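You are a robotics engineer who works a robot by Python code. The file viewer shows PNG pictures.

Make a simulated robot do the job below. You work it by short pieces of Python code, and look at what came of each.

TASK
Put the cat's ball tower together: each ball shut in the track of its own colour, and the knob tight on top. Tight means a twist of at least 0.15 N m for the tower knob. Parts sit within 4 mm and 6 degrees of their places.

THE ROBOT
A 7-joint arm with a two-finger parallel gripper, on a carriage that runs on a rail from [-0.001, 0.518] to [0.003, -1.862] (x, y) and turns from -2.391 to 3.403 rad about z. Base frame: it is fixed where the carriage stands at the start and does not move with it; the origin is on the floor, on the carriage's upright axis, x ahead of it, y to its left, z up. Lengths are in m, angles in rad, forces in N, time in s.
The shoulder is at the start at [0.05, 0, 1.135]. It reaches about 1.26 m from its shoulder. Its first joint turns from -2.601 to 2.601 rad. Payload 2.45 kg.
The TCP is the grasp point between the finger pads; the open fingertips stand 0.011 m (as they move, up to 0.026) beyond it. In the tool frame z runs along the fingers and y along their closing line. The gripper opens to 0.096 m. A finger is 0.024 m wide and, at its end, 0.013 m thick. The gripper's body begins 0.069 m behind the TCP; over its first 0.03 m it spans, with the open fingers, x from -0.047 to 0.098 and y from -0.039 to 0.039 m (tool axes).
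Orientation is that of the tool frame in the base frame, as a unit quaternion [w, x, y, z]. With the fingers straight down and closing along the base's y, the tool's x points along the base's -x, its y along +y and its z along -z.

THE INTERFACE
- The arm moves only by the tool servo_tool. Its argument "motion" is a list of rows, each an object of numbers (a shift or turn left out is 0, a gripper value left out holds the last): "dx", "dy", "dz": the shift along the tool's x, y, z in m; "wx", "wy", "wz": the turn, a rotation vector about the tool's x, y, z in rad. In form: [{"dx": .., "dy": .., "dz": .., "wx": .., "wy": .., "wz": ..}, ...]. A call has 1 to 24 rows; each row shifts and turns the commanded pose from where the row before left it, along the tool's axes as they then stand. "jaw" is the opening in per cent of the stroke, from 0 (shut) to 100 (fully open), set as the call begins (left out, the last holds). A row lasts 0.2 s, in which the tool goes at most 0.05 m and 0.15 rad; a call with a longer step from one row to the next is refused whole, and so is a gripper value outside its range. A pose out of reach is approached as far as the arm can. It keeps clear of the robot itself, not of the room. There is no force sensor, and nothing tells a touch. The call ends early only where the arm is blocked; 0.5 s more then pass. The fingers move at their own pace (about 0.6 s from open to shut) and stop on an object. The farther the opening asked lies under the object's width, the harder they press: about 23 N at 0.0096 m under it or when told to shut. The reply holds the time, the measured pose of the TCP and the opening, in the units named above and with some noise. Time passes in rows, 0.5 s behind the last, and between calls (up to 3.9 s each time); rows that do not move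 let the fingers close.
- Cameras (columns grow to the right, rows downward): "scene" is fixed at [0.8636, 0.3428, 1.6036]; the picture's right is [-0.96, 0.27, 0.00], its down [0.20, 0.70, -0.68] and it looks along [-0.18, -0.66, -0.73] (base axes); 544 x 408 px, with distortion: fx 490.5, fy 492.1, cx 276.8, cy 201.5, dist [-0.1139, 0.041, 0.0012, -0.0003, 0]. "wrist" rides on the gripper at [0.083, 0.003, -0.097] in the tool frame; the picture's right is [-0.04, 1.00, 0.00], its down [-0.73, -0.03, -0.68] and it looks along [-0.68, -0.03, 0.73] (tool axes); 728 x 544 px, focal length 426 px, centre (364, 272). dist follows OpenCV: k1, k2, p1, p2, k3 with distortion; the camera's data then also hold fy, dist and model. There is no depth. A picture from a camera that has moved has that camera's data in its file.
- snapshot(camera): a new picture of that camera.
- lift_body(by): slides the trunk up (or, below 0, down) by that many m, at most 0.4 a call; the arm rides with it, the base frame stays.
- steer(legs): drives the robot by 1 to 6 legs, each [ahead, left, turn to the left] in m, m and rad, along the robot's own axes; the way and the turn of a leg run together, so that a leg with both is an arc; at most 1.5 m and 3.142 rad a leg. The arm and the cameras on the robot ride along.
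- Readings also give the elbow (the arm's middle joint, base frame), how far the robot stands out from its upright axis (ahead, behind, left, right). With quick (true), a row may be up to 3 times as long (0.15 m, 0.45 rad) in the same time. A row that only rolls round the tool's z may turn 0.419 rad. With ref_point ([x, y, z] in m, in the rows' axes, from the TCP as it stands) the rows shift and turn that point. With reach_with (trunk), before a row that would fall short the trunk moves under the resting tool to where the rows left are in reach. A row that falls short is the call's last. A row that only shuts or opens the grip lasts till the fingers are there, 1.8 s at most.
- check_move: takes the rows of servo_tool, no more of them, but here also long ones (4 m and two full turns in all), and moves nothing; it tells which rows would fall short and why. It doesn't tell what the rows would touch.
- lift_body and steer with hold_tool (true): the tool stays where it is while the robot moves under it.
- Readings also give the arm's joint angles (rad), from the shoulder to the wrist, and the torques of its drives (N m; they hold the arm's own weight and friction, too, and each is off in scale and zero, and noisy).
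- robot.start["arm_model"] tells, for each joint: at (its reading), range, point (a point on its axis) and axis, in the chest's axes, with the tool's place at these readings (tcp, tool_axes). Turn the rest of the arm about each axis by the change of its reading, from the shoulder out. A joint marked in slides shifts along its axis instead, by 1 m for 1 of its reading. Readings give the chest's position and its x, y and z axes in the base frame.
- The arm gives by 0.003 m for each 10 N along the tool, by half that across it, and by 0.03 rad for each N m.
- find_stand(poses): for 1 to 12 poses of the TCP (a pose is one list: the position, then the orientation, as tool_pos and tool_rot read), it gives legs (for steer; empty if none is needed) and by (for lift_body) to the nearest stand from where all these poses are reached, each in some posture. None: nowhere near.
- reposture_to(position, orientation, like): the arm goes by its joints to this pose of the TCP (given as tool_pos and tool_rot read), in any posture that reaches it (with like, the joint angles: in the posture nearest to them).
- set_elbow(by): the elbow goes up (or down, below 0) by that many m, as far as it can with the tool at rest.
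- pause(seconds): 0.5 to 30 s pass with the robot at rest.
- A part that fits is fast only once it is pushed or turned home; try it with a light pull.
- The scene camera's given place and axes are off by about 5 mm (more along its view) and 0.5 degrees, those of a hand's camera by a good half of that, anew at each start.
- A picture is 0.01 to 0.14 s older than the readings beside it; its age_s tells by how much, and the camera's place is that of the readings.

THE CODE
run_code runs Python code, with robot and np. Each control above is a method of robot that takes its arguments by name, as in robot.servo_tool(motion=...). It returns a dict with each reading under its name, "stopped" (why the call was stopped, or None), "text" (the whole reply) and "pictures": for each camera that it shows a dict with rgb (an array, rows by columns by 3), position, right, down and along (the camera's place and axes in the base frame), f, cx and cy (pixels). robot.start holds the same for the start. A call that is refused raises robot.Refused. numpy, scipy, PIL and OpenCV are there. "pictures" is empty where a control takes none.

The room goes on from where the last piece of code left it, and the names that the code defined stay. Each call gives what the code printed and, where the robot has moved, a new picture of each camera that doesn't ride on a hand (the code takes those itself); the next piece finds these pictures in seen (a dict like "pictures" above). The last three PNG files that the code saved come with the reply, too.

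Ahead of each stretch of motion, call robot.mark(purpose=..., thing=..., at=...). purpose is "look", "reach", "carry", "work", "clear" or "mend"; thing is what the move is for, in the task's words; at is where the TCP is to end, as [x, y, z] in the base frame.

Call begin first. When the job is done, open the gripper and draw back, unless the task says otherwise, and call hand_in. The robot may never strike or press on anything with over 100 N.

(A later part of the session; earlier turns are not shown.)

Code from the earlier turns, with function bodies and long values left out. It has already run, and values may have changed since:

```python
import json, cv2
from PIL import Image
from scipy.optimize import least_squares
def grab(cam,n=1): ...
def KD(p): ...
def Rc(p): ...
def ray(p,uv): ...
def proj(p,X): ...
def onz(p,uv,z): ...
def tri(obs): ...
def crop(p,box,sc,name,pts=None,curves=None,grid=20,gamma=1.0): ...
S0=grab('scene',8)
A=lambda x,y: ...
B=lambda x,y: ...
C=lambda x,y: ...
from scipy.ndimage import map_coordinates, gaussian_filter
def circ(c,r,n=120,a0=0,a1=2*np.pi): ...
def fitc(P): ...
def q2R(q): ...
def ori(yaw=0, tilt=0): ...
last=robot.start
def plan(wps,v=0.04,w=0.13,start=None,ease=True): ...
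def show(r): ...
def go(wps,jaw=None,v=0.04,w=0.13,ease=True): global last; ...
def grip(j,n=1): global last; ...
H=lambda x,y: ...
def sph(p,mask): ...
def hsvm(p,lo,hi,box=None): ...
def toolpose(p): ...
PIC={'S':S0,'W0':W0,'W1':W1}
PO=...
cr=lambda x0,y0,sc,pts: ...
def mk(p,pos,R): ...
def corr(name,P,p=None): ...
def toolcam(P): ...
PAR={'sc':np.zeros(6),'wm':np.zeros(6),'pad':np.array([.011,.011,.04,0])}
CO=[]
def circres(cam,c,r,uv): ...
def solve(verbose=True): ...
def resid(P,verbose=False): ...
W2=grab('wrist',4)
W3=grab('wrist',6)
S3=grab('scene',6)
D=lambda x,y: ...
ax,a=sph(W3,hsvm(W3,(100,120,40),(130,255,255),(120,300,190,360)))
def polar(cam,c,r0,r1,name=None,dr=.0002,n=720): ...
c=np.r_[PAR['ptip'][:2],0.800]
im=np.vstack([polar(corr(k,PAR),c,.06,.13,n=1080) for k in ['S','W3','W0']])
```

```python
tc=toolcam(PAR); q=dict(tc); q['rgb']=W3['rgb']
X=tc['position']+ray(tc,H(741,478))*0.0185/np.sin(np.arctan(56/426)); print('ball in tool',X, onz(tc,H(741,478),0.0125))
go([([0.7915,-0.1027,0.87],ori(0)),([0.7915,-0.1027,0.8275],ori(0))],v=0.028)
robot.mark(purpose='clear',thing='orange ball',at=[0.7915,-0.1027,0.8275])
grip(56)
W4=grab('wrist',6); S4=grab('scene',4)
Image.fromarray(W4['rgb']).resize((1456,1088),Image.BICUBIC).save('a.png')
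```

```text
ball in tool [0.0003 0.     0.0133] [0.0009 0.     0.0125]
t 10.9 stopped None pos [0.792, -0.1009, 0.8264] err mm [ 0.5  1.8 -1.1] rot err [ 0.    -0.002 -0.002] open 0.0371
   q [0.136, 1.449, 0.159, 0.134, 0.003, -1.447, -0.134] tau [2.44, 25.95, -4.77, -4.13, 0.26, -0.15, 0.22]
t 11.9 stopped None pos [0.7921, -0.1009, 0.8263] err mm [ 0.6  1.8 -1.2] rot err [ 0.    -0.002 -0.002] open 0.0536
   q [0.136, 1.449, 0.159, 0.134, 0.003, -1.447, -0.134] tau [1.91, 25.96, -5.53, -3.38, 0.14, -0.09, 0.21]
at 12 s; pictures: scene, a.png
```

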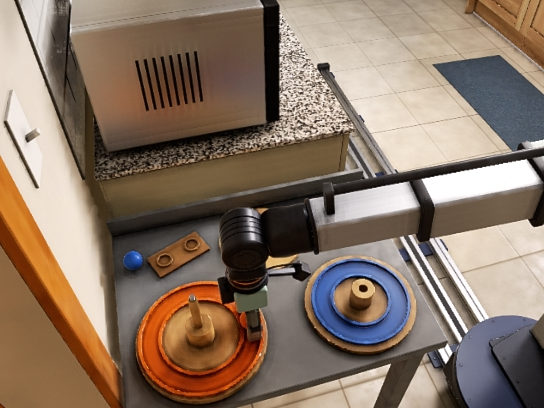

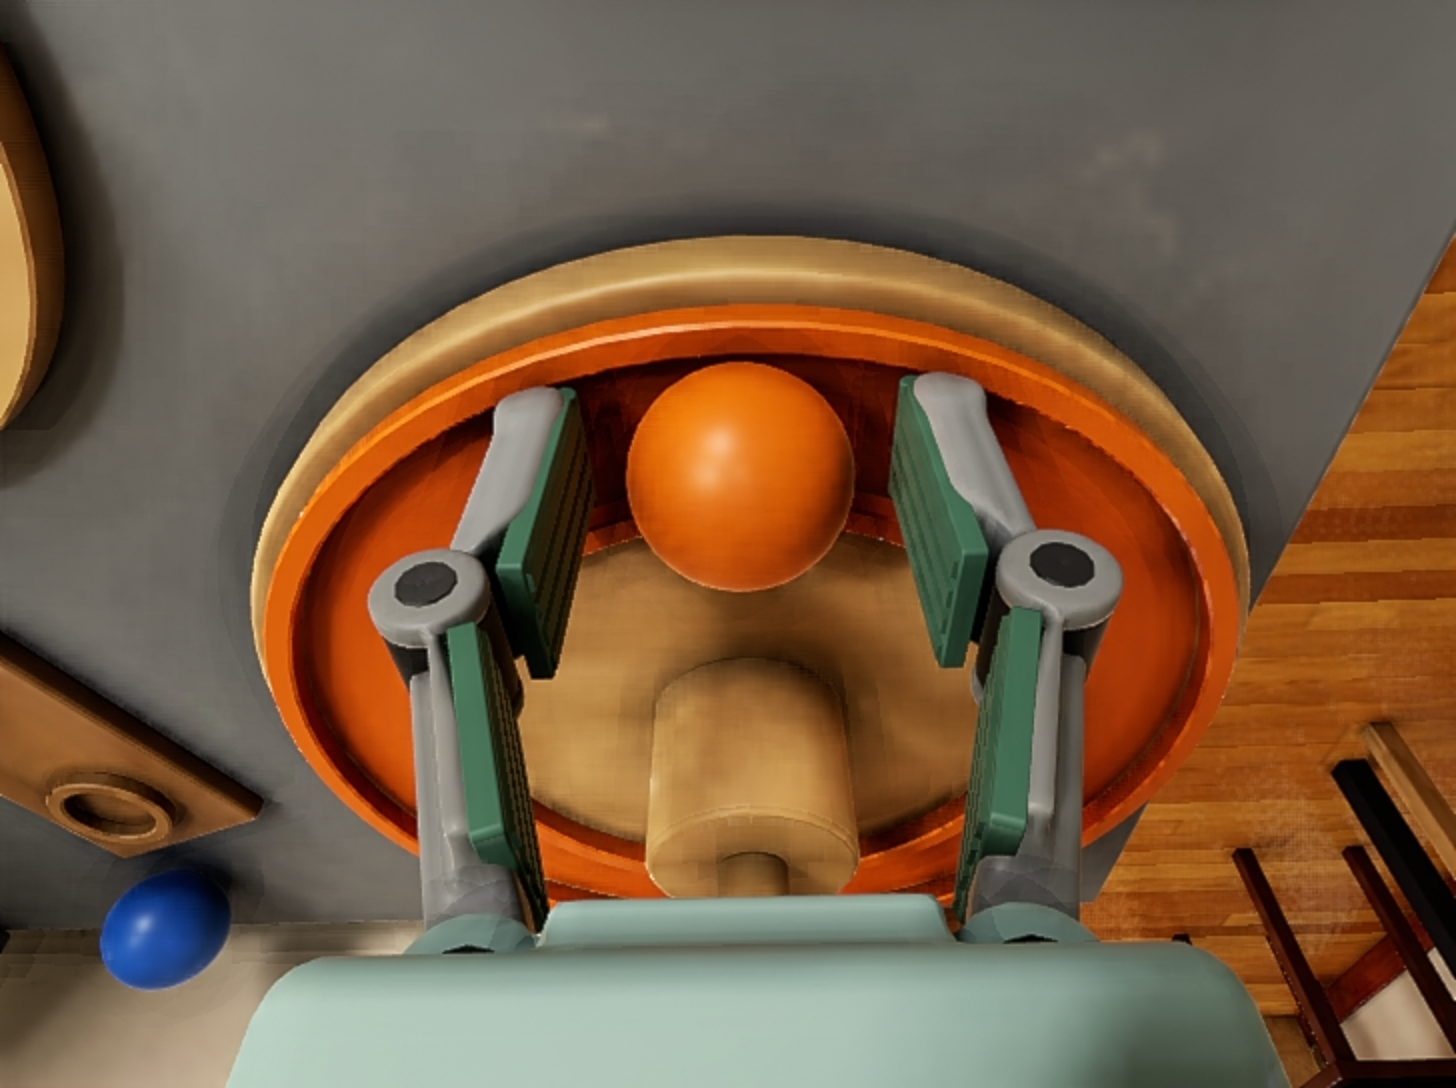

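```python
PIC['W4']=W4
cS=corr('S',PAR)
print(fitc(onz(cS,[B(540,485),B(232,750),B(600,1065),B(905,800),B(800,590),B(330,960)],.795)),onz(cS,B(583,689),.83))
robot.mark(purpose='clear',thing='orange ball',at=[0.785,-0.102,0.875])
go([([0.7915,-0.1027,0.855],ori(0)),([0.783,-0.102,0.885],ori(0))],v=0.03,ease=False) if False else None
robot.mark(purpose='reach',thing='blue tier',at=[0.575,-0.099,0.835])
go([([0.790,-0.1027,0.868],ori(0)),([0.70,-0.101,0.905],ori(0)),([0.574,-0.099,0.90],ori(0))],jaw=70,v=0.04)
W5=grab('wrist',6); S5=grab('scene',4)
Image.fromarray(W5['rgb']).resize((1456,1088),Image.BICUBIC).save('a.png')
```

```text
(array([ 0.576 , -0.0974]), np.float64(0.09218304907907116), np.float64(0.00036012951567172764)) [ 0.5763 -0.097   0.83  ]
t 14.0 stopped None pos [0.5754, -0.0991, 0.9011] err mm [ 1.4 -0.1  1.1] rot err [ 0.    -0.004 -0.002] open 0.0668
   q [0.188, 1.536, 0.049, 0.026, 0.005, -1.534, -0.187] tau [3.36, 18.4, -1.75, -2.24, 0.18, -0.28, 0.1]
at 14 s; pictures: scene, a.png
```

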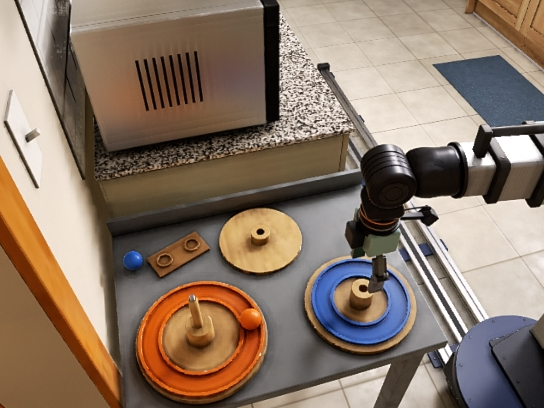

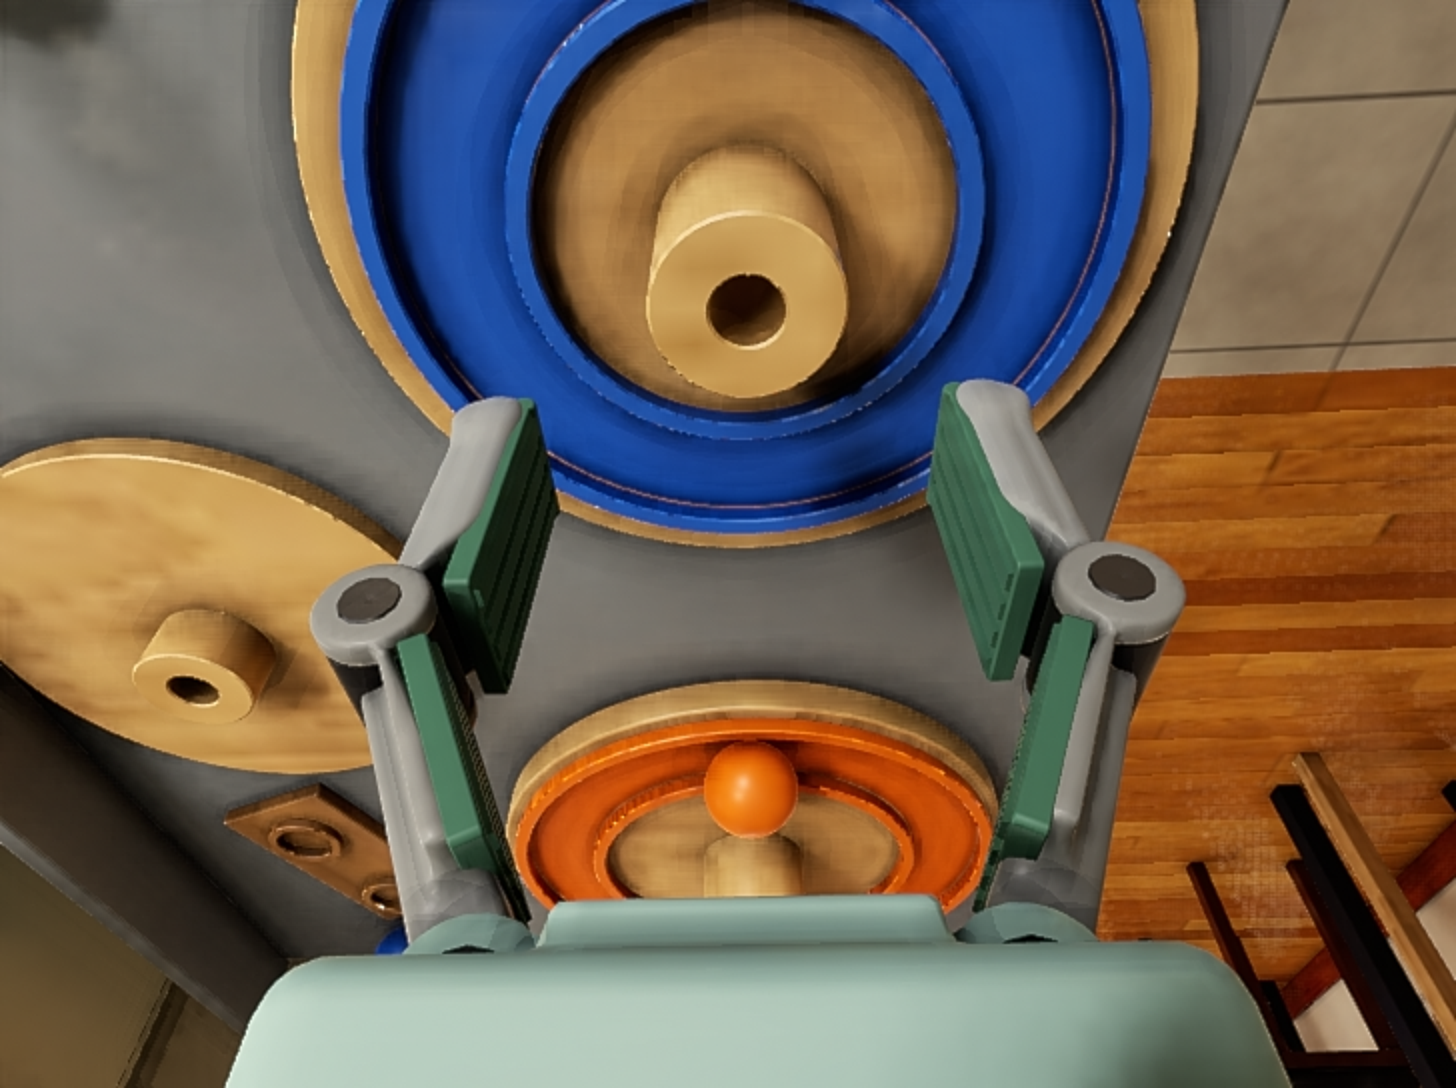

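```python
PIC['W5']=W5
def snap(cam,c,r,a0=0,a1=360,pol=0,win=2.5,n=60,ch=None,thr=6):
    # edge points near the circle; pol +1: brighter outward, -1: darker outward
    img=cam['rgb'].astype(float); g=img.mean(2) if ch is None else img@np.array(ch,float)
    g=gaussian_filter(g,.6)
    a0,a1=np.radians([a0,a1]); X=circ(c,r,n,a0,a1); u=proj(cam,X)
    t=proj(cam,circ(c,r,n,a0+1e-3,a1+1e-3))-u; t/=np.linalg.norm(t,axis=1,keepdims=True); nn=np.c_[t[:,1],-t[:,0]]
    nn*=np.sign(((proj(cam,circ(c,r*1.01,n,a0,a1))-u)*nn).sum(1))[:,None]
    s=np.arange(-win,win+.01,.1); out=[]
    for ui,ni,ti in zip(u,nn,t):
        if not(win+2<ui[0]<g.shape[1]-win-2 and win+2<ui[1]<g.shape[0]-win-2): continue
        pr=np.mean([map_coordinates(g,(ui+k*ti+s[:,None]*ni)[:,::-1].T,order=3,prefilter=False) for k in (-1,0,1)],0)
        d=np.gradient(pr,.1); d=np.abs(d) if pol==0 else d*pol; i=d.argmax()
        if 0<i<len(s)-1 and d[i]>thr: out.append(ui+s[i]*ni)
    return np.array(out)
PO['lidhole'].append(('W5',H(193,690),.8))
PO['corner'].append(('W5',H(316,791),1.2)); PO['c4'].append(('W5',H(224,823),1))
PO['c2'].append(('W4',H(260,812),1.2)); PO['c3'].append(('W4',H(125,858),1.2))
ax,a=sph(W4,hsvm(W4,(100,120,40),(130,255,255),(40,425,125,500))); PO['blueball'].append(('W4',proj(W4,W4['position']+ax),.8))
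PO['oball']=[('W4',H(741,477),.8),('W5',H(751,788),.6)]
PO['bhole']=[('S',B(583,689),.4),('W5',H(746,312),1)]
solve(False)
def vis(k,sets,box,sc,name): crop(PIC[k],box,sc,name,curves=sets)
c5=corr('W5',PAR); cS=corr('S',PAR); c4=corr('W4',PAR); c3=corr('W3',PAR)
bc=PAR['pbhole']
im=np.vstack([polar(k,np.r_[bc[:2],.793],.04,.12,n=1080) for k in [cS,c5]]+[polar(k,bc,.002,.03,n=1080,dr=.0001) for k in [cS,c5]])
for i in range(0,800,50): im[i,::6]=(0,255,255)
Image.fromarray(im).save('a.png')
im=np.vstack([polar(k,np.r_[PAR['ptip'][:2],.80],.06,.13,n=1080) for k in [cS,c3,c4,c5]])
for i in range(0,1400,50): im[i,::6]=(0,255,255)
Image.fromarray(im).save('b.png')
```

```text
cost 20.82167782402972 184 97
sc [-0.0013  0.0003 -0.0017 -0.0027  0.0005  0.005 ] sd [0.0031 0.003  0.0032 0.003  0.0031 0.0035]
wm [ 0.0049 -0.0015 -0.0019  0.0055  0.0012  0.0021] sd [0.0006 0.0003 0.0011 0.002  0.0017 0.0014]
pad [ 0.012   0.0115  0.0418 -0.0001] sd [0.0002 0.0002 0.0004 0.0005]
porange [ 0.8595 -0.3546  0.8067] sd [0.0005 0.0007 0.0014]
pblueball [ 0.991  -0.3063  0.7979] sd [0.0009 0.0008 0.0015]
pcorner [ 0.8325 -0.3047  0.7848] sd [0.0005 0.0006 0.0014]
pc2 [ 0.9422 -0.2588  0.7848] sd [0.0011 0.0009 0.0016]
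pc3 [ 0.9643 -0.313   0.786 ] sd [0.0009 0.0008 0.0016]
pring1 [ 0.8676 -0.3204  0.7911] sd [0.0006 0.0007 0.0015]
plidhole [ 0.7234 -0.299   0.8106] sd [0.0006 0.0006 0.0013]
ptcorner [ 1.0338 -0.3999  0.7787] sd [0.0026 0.0025 0.0031]
pliptop [ 0.4489 -0.4012  0.8209] sd [0.0017 0.0012 0.0028]
pknob [ 0.4958 -0.2655  0.7982] sd [0.002  0.0019 0.0026]
ptip [ 0.8843 -0.1026  0.9287] sd [0.0011 0.0005 0.0013]
zW1 [0.0203] sd [0.001]
zW0 [0.0107] sd [0.001]
taper [0.0017] sd [0.0002]
pc4 [ 0.8547 -0.3571  0.7873] sd [0.0011 0.0015 0.0019]
poball [ 0.793  -0.1018  0.814 ] sd [0.0019 0.0005 0.0023]
pbhole [ 0.5763 -0.0979  0.8297] sd [0.001  0.0006 0.002 ]
at 14 s; pictures: a.png, b.png
```

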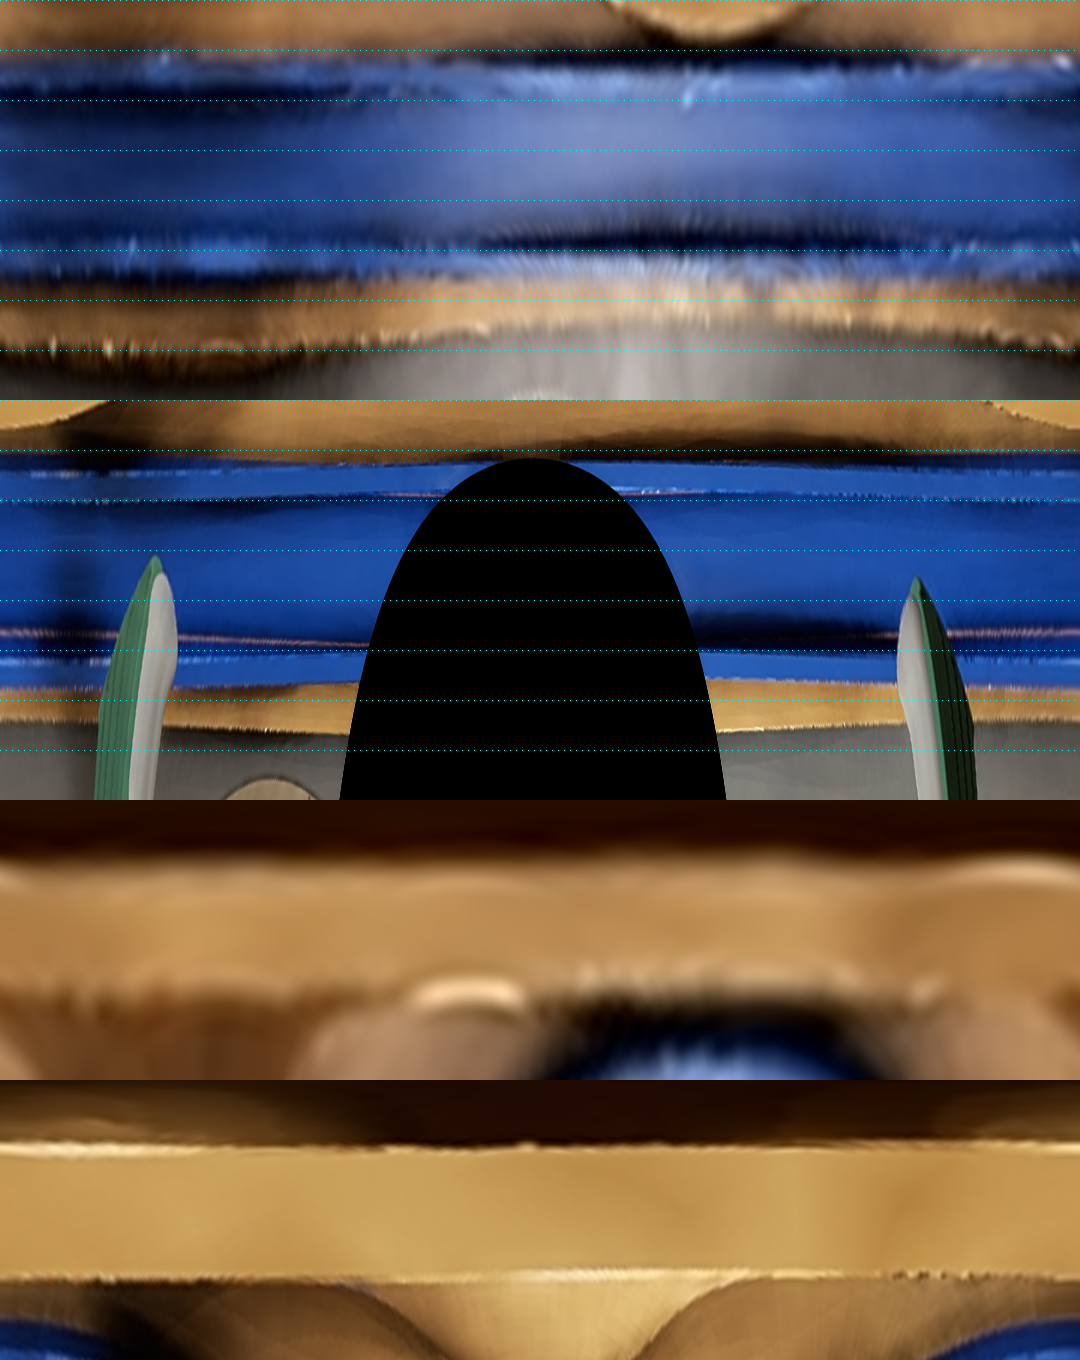

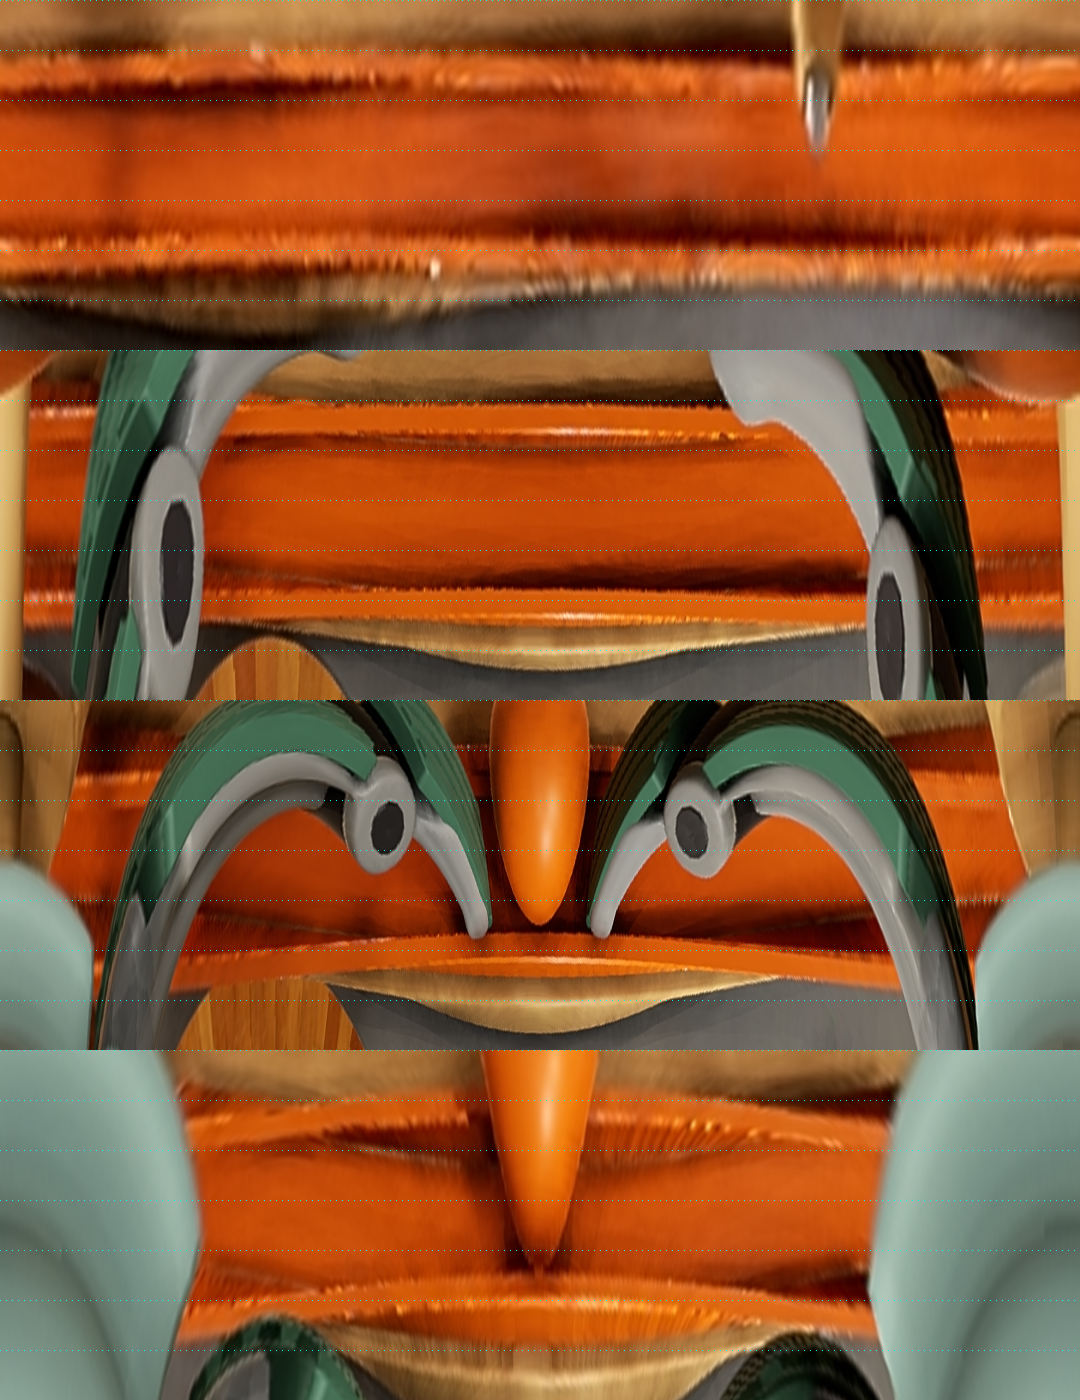

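```python
PAR['orim']=np.array([.802,.1083,.1083]); PAR['brim']=np.array([.796,.0965,.0965]); PAR['bh']=np.array([.0084,.0078,.0215]); PAR['lid']=np.array([.788,.088])
def addc(k,fn,arcs,sig,**kw):
    cam=corr(k,PAR); c,r=fn(PAR)
    uv=[snap(cam,c,r,a,b,n=max(6,int((b-a)/5)),**kw) for a,b in arcs]; uv=np.vstack([u for u in uv if len(u)])
    e=circres(cam,c,r,uv); CO.append((k,fn,uv,sig)); return uv
CO.clear()
fo=lambda P:(np.r_[P['ptip'][:2],P['orim'][0]],P['orim'][1]); fos=lambda P:(np.r_[P['ptip'][:2],P['orim'][0]],P['orim'][2])
addc('W3',fo,[(70,285)],.4,pol=1,ch=(.6,.4,0)); addc('W4',fo,[(45,150),(210,315)],.5,pol=1,win=5,ch=(.6,.4,0)); addc('S',fos,[(0,360)],.4,pol=1,win=1.5,ch=(.5,.5,0))
addc('W5',lambda P:(P['pbhole'],P['bh'][0]),[(0,360)],.4,pol=1); addc('S',lambda P:(P['pbhole'],P['bh'][1]),[(0,360)],.3,pol=1,win=1.5)
fb=lambda P:(np.r_[P['pbhole'][:2],P['brim'][0]],P['brim'][1]); fbs=lambda P:(np.r_[P['pbhole'][:2],P['brim'][0]],P['brim'][2])
addc('W5',fb,[(-60,-65+40),(-25,38),(65,95),(-95,-68)][1:],.4,pol=1,ch=(1,0,-.5),win=4); addc('S',fbs,[(170,350)],.4,pol=1,ch=(1,0,-1))
solve(True)
```

```text
corner W0 [-0.0365  1.4457]
  finger W1 [ 0.1  0.5  0.2 -0.1  0.1  0.1 -0.   0.3]
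  finger W1 [ 1.3  0.5  0.4 -1.4 -0.2 -0.2 -0.8  0.2]
  finger W0 [ 0.7 -0.4  0.5  1.2 -0.6 -0.3 -0.6 -0.1]
  finger W0 [ 0.1 -0.5 -0.2  0.4 -0.2  0.4  0.1 -0.4]
  circle W3 [ 0.8839 -0.1028  0.8019] 0.1077 42 mean 0.01 rms 0.34
  circle W4 [ 0.8839 -0.1028  0.8019] 0.1077 36 mean -0.09 rms 0.78
  circle S [ 0.8839 -0.1028  0.8019] 0.1081 72 mean 0.00 rms 0.25
  circle W5 [ 0.576  -0.0979  0.8296] 0.0084 72 mean 0.00 rms 0.37
  circle S [ 0.576  -0.0979  0.8296] 0.008 72 mean -0.00 rms 0.10
  circle W5 [ 0.576  -0.0979  0.7949] 0.0956 24 mean -0.01 rms 0.18
  circle S [ 0.576  -0.0979  0.7949] 0.0954 36 mean 0.01 rms 0.14
cost 41.73692482650527 538 108
sc [-0.0013 -0.0008 -0.0017 -0.0037  0.0006  0.0042] sd [0.0027 0.0027 0.0024 0.0026 0.0026 0.0026]
wm [ 0.0048 -0.0014 -0.0019  0.0065  0.001   0.0019] sd [0.0005 0.0002 0.0011 0.0018 0.0015 0.0013]
pad [ 0.012   0.0114  0.0419 -0.0001] sd [0.0002 0.0002 0.0004 0.0005]
nW0 [ 0.0002 -0.0001  0.0001 -0.0002 -0.0013 -0.0003] sd [0.0005 0.0005 0.0005 0.0018 0.0016 0.0015]
nW1 [-0.0001  0.0005  0.      0.0011  0.0008  0.0009] sd [0.0004 0.0004 0.0004 0.002  0.0019 0.0018]
porange [ 0.8594 -0.3545  0.8065] sd [0.0005 0.0007 0.0014]
pblueball [ 0.991  -0.3063  0.7975] sd [0.0009 0.0008 0.0014]
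pcorner [ 0.8325 -0.3046  0.7846] sd [0.0005 0.0006 0.0014]
pc2 [ 0.9422 -0.2587  0.7845] sd [0.0011 0.0009 0.0016]
pc3 [ 0.9643 -0.3129  0.7857] sd [0.0009 0.0008 0.0015]
pring1 [ 0.8676 -0.3203  0.7909] sd [0.0005 0.0007 0.0015]
plidhole [ 0.7233 -0.2989  0.8106] sd [0.0006 0.0005 0.0013]
ptcorner [ 1.0338 -0.3999  0.7783] sd [0.0026 0.0025 0.0031]
pliptop [ 0.4488 -0.4011  0.821 ] sd [0.0016 0.0011 0.0027]
pknob [ 0.4956 -0.2656  0.7984] sd [0.0019 0.0018 0.0026]
ptip [ 0.8839 -0.1028  0.9292] sd [0.0007 0.0004 0.0012]
zW1 [0.0203] sd [0.001]
zW0 [0.0108] sd [0.001]
taper [0.0017] sd [0.0002]
nW2 [ 0.0001 -0.0003  0.0001 -0.0002 -0.0002 -0.001 ] sd [0.0004 0.0004 0.0004 0.002  0.002  0.002 ]
nW3 [-0.     -0.0002  0.0005  0.0011 -0.0019 -0.0021] sd [0.0004 0.0004 0.0004 0.0014 0.0019 0.0017]
pc4 [ 0.8546 -0.3569  0.7871] sd [0.0011 0.0015 0.0019]
nW4 [-0.0004 -0.0003 -0.0006 -0.0001  0.0021 -0.0002] sd [0.0004 0.0004 0.0005 0.0015 0.002  0.0016]
nW5 [ 0.0002  0.0005 -0.0002 -0.0003  0.0011  0.0026] sd [0.0005 0.0005 0.0005 0.0014 0.0018 0.002 ]
poball [ 0.793  -0.1019  0.8135] sd [0.0017 0.0004 0.0021]
pbhole [ 0.576  -0.0979  0.8296] sd [0.0008 0.0005 0.0016]
orim [0.8019 0.1077 0.1081] sd [0.0013 0.0004 0.0004]
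brim [0.7949 0.0956 0.0954] sd [0.0019 0.0008 0.0005]
bh [0.0084 0.008  0.0433] sd [0.0001 0.0002 0.    ]
lid [0.8057 0.0752] sd [0. 0.]
at 14 s; pictures: none, as the robot has not moved
```

```python
c4=corr('W4',PAR); d=ray(c4,H(750,808)); t=(0.8839-0.0215-c4['position'][0])/d[0]; print('base hub top',c4['position']+t*d)
d=ray(c4,H(752,657)); t=(0.8839-0.0215-c4['position'][0])/d[0]; print('base hub foot',c4['position']+t*d)
robot.mark(purpose='reach',thing='blue tier',at=[0.576,-0.098,0.824])
go([([0.5753,-0.098,0.86],ori(0)),([0.5753,-0.098,0.8245],ori(0))],jaw=62,v=0.025)
W6=grab('wrist',4)
Image.fromarray(W6['rgb']).resize((1456,1088),Image.BICUBIC).save('a.png')
def holefit(W,c0,r=0.0084,arcs=((0,360),),win=5,pol=1,P=None):
    cam=corr('x',P or PAR,W); c=np.array(c0,float)
    for i in range(3):
        uv=np.vstack([snap(cam,c,r,a,b,pol=pol,win=win if i==0 else 3,n=int((b-a)/5)) for a,b in arcs])
        s=least_squares(lambda x:circres(cam,np.r_[x[:2],c[2]],x[2],uv),np.r_[c[:2],r],x_scale=.001,loss='soft_l1',f_scale=.5); c[:2]=s.x[:2]; r=s.x[2]
    t,R=toolpose(W); return c,r,R.T@(c-t),np.std(s.fun),len(uv)
print(holefit(W6,PAR['pbhole']))
```

```text
base hub top [ 0.8624 -0.1028  0.8341]
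base hub foot [ 0.8624 -0.1013  0.7941]
t 15.5 stopped None pos [0.5757, -0.097, 0.8244] err mm [ 0.4  1.  -0.1] rot err [ 0.    -0.002 -0.002] open 0.0593
   q [0.183, 1.396, 0.052, 0.03, 0.003, -1.395, -0.182] tau [1.98, 17.59, -7.58, -5.55, 0.21, -0.12, 0.13]
Traceback (most recent call last):
  File "code19", line 12, in <lambda>
    s=least_squares(lambda x:circres(cam,np.r_[x[:2],c[2]],x[2],uv),np.r_[c[:2],r],x_scale=.001,loss='soft_l1',f_scale=.5); c[:2]=s.x[:2]; r=s.x[2]
                             ~~~~~~~^^^^^^^^^^^^^^^^^^^^^^^^^^^^^^^
  File "code9", line 36, in circres
    X=onz(cam,uv,c[2]); d=X[:,:2]-c[:2]; rr=np.linalg.norm(d,axis=1); n=d/rr[:,None]
  File "code2", line 28, in onz
    d=ray(p,uv); o=np.array(p['position'])
  File "code2", line 18, in ray
    n=cv2.undistortPointsIter(uv,K,D,None,None,(3,50,1e-10)).reshape(-1,2)
      ~~~~~~~~~~~~~~~~~~~~~~~^^^^^^^^^^^^^^^^^^^^^^^^^^^^^^^
cv2.error: OpenCV(4.12.0) /io/opencv/modules/calib3d/src/undistort.dispatch.cpp:347: error: (-215:Assertion failed) CV_IS_MAT(_src) && CV_IS_MAT(_dst) && (_src->rows == 1 || _src->cols == 1) && (_dst->rows == 1 || _dst->cols == 1) && _src->cols + _src->rows - 1 == _dst->rows + _dst->cols - 1 && (CV_MAT_TYPE(_src->type) == CV_32FC2 || CV_MAT_TYPE(_src->type) == CV_64FC2) && (CV_MAT_TYPE(_dst->type) == CV_32FC2 || CV_MAT_TYPE(_dst->type) == CV_64FC2) in function 'cvUndistortPointsInternal'
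at 16 s; pictures: scene, a.png
```

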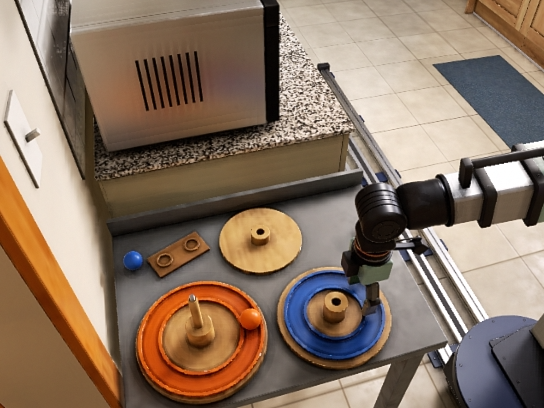

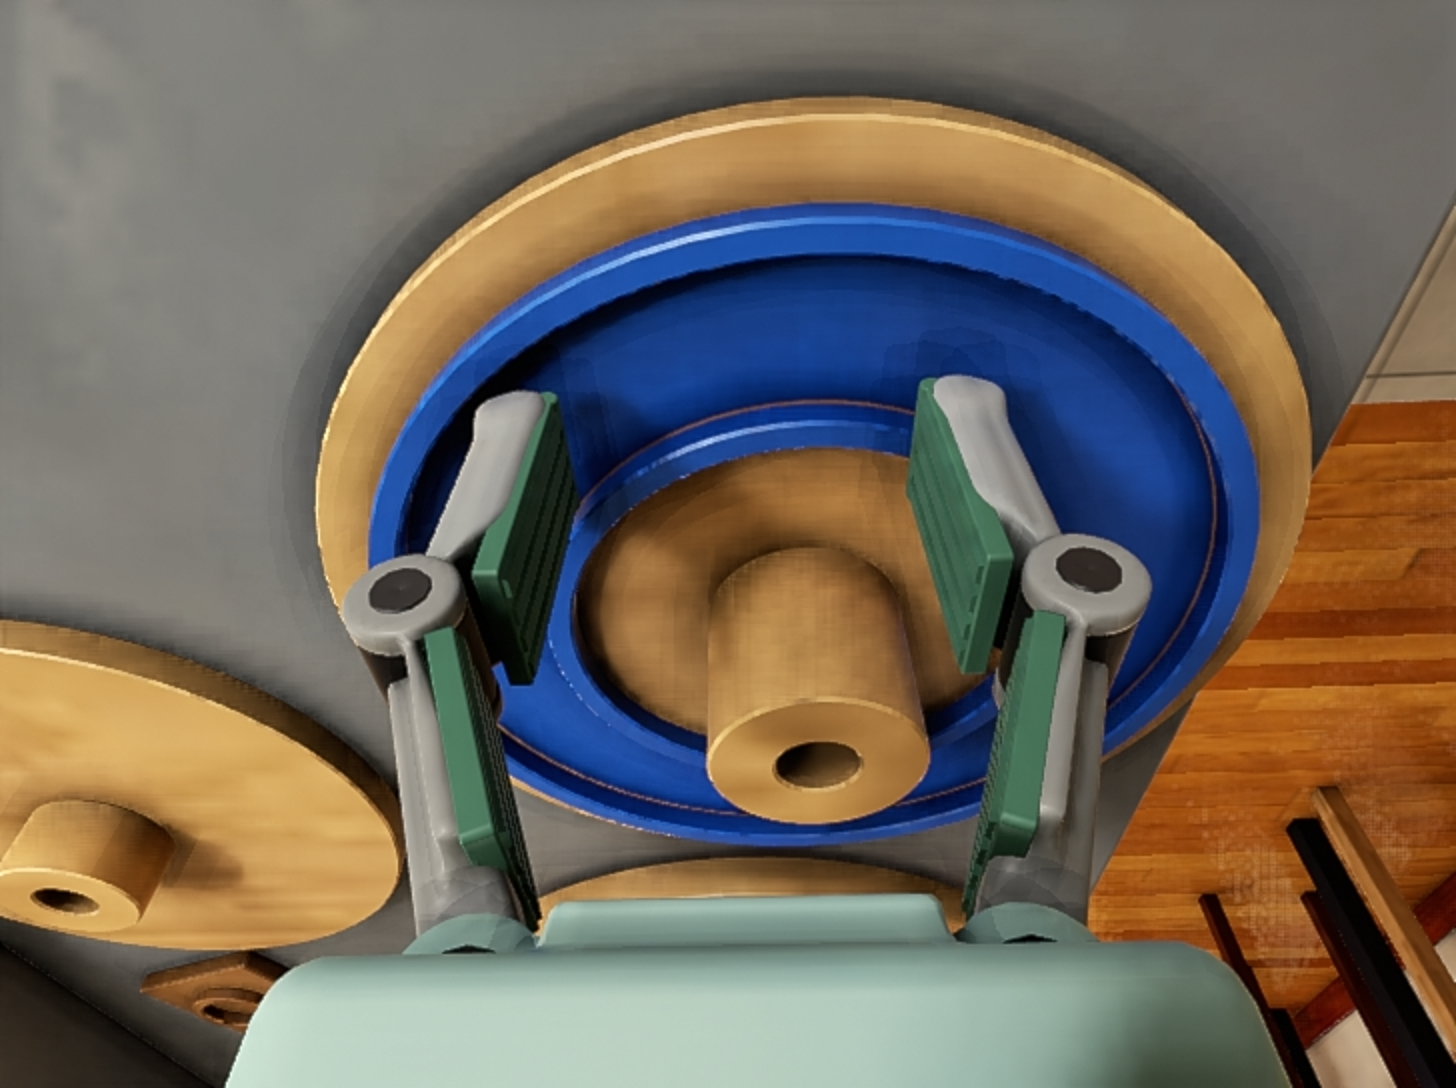

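```python
W6=grab('wrist',6); S6=grab('scene',6)
c6=corr('x',PAR,W6); g=onz(c6,H(818,764),0.8296); print(g)
print(holefit(W6,g))
cam=corr('x',PAR,S6); uv=snap(cam,g,.008,pol=1,win=2); print(fitc(onz(cam,uv,.8296)))
print('lid',onz(c6,H(66,900),.8106))
d=np.abs(S6['rgb'].astype(int)-S5['rgb'].astype(int)).sum(2).clip(0,255).astype(np.uint8)
Image.fromarray(d).resize((1088,816)).save('a.png')
crop(S6,(230,190,460,390),5,'b.png')
```

```text
[ 0.6334 -0.0842  0.8296]
(array([ 0.6338, -0.0841,  0.8296]), np.float64(0.008163144351186757), array([-0.0578,  0.0131, -0.0043]), np.float64(0.2054070492506915), 72)
(array([ 0.6344, -0.0852]), np.float64(0.008184235323921747), np.float64(0.00013805063030895577))
lid [ 0.7203 -0.2959  0.8106]
at 16 s; pictures: a.png, b.png
```

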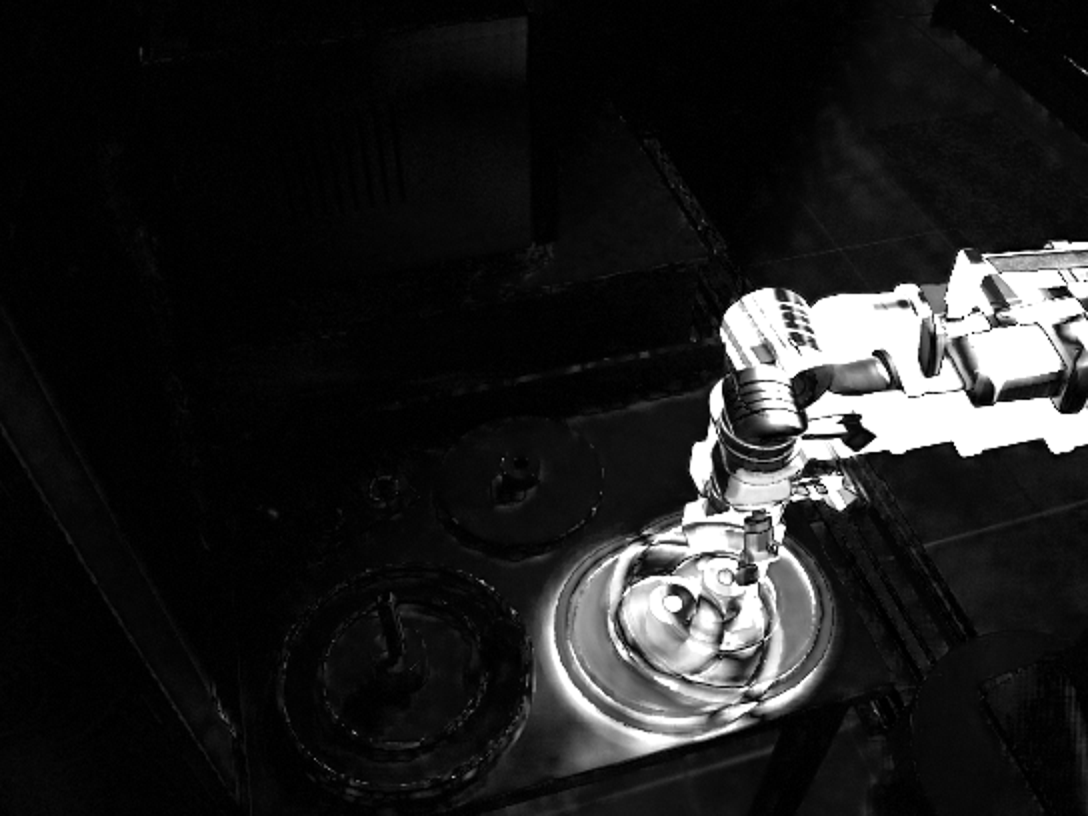

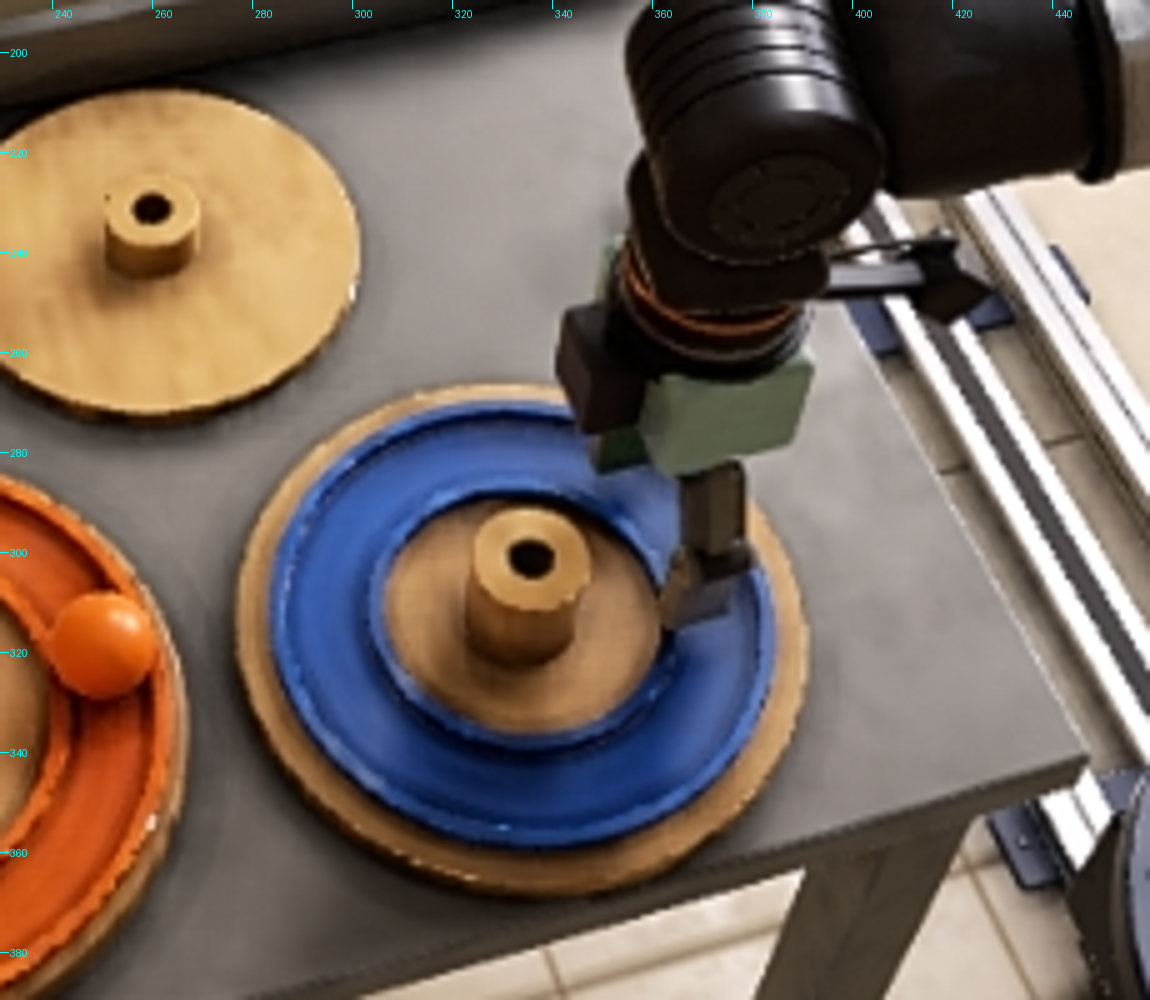

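```python
robot.mark(purpose='mend',thing='blue tier',at=[0.634,-0.0845,0.825])
go([([0.595,-0.0865,0.827],ori(0)),([0.634,-0.0852,0.825],ori(0))],jaw=66,v=0.022)
W7=grab('wrist',4)
Image.fromarray(W7['rgb']).resize((1456,1088),Image.BICUBIC).save('a.png')
try: print(holefit(W7,[0.634,-0.0845,0.8296]))
except Exception as e: print('no hole')
```

```text
t 17.1 stopped None pos [0.6342, -0.0847, 0.8256] err mm [0.2 0.5 0.6] rot err [ 0.    -0.002 -0.002] open 0.0634
   q [0.143, 1.414, 0.08, 0.058, 0.003, -1.412, -0.143] tau [2.69, 21.17, -6.23, -5.11, 0.34, -0.12, 0.24]
(array([ 0.6329, -0.0836,  0.8296]), np.float64(0.008257512727105225), array([ 0.0015,  0.    , -0.0042]), np.float64(0.5584763027429288), 72)
at 17 s; pictures: scene, a.png
```

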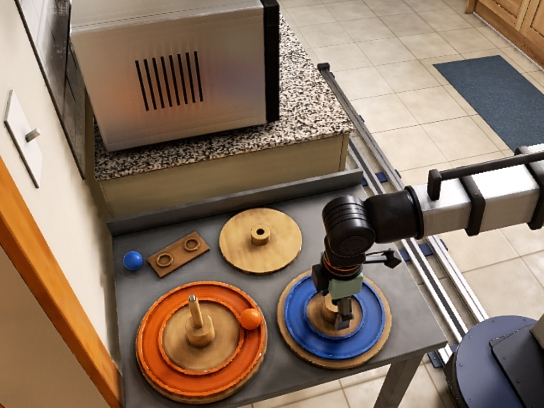

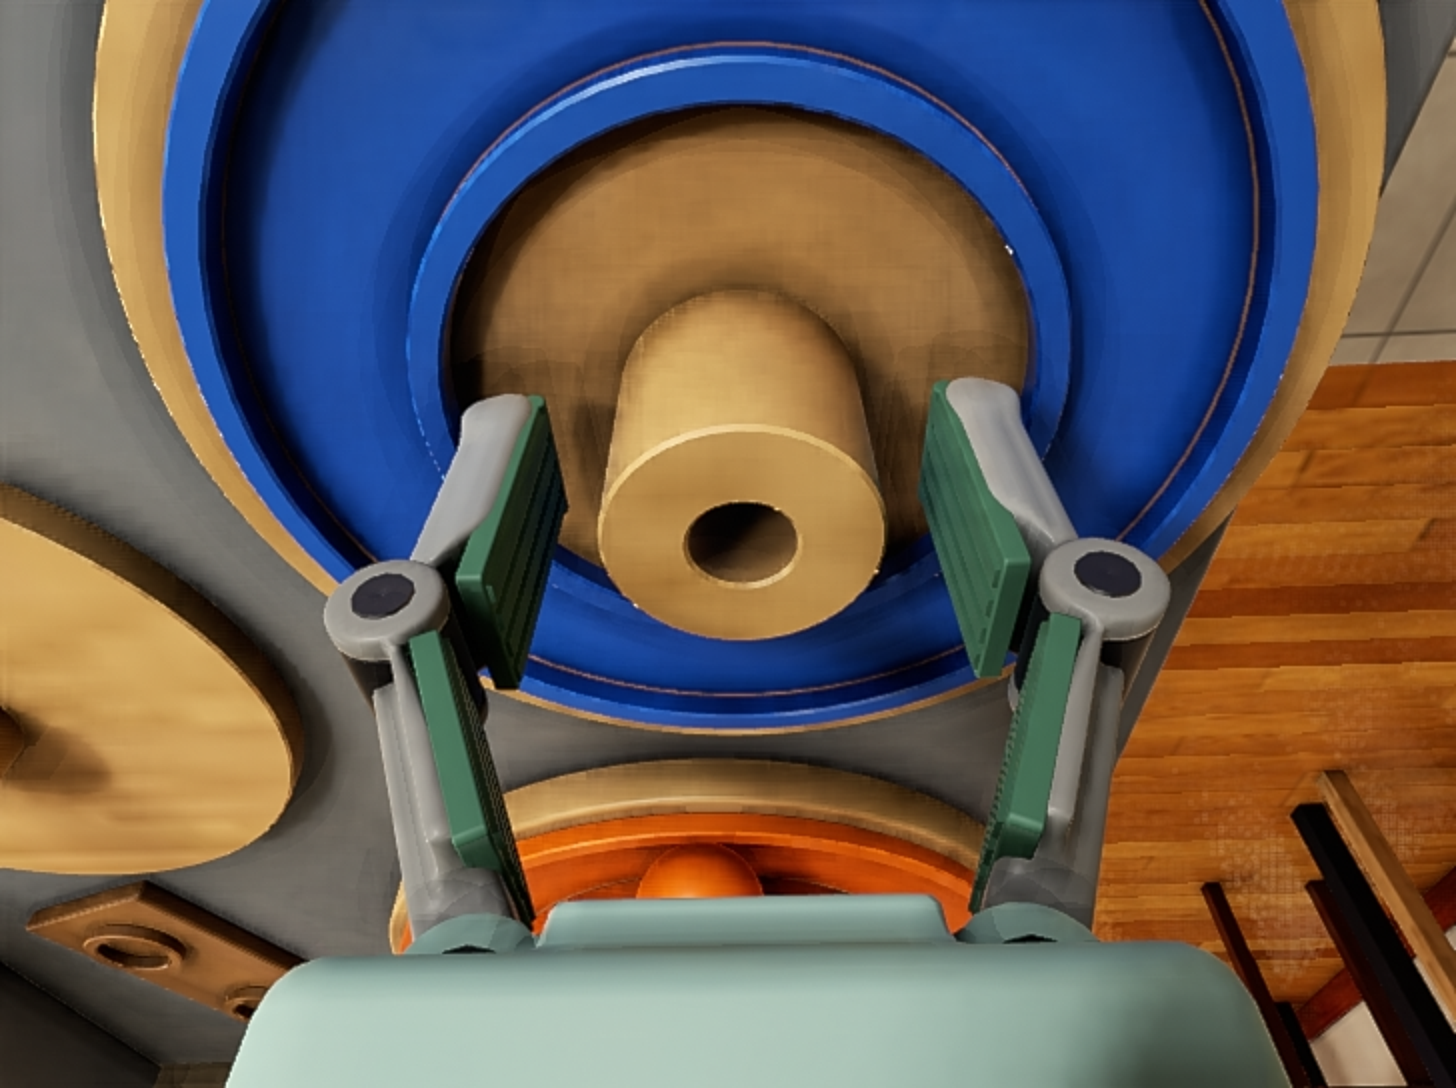

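```python
robot.mark(purpose='reach',thing='blue tier',at=[0.634,-0.0845,0.825])
grip(22)
W8=grab('wrist',4); h8=holefit(W8,[0.633,-0.0836,0.8296]); print(h8)
assert 0.038<last['opening']<0.048
robot.mark(purpose='carry',thing='blue tier',at=[0.8845,-0.1028,0.882])
go([([0.637,-0.0855,0.875],ori(0)),([0.70,-0.09,0.975],ori(0)),([0.79,-0.098,1.0],ori(0)),([0.8845,-0.1032,0.99],ori(0))],v=0.035)
W9=grab('wrist',4); S9=grab('scene',6)
Image.fromarray(W9['rgb']).resize((1456,1088),Image.BICUBIC).save('a.png')
crop(S9,(90,170,330,408),5,'b.png')
```

```text
t 17.8 stopped None pos [0.6342, -0.0846, 0.8257] err mm [0.2 0.6 0.7] rot err [ 0.    -0.002 -0.002] open 0.0444
   q [0.143, 1.414, 0.08, 0.058, 0.003, -1.412, -0.141] tau [3.18, 21.14, -6.21, -4.67, 0.34, -0.27, 0.21]
(array([ 0.6328, -0.0836,  0.8296]), np.float64(0.008265691773249062), array([ 0.0017, -0.    , -0.0041]), np.float64(0.628064418692044), 72)
t 20.7 stopped None pos [0.8845, -0.1014, 0.9894] err mm [ 0.   1.8 -0.6] rot err [ 0.    -0.002 -0.002] open 0.0444
   q [0.122, 1.655, 0.201, 0.182, 0.003, -1.653, -0.12] tau [3.36, 31.36, 3.07, 1.97, 0.24, -0.2, 0.22]
at 21 s; pictures: scene, a.png, b.png
```

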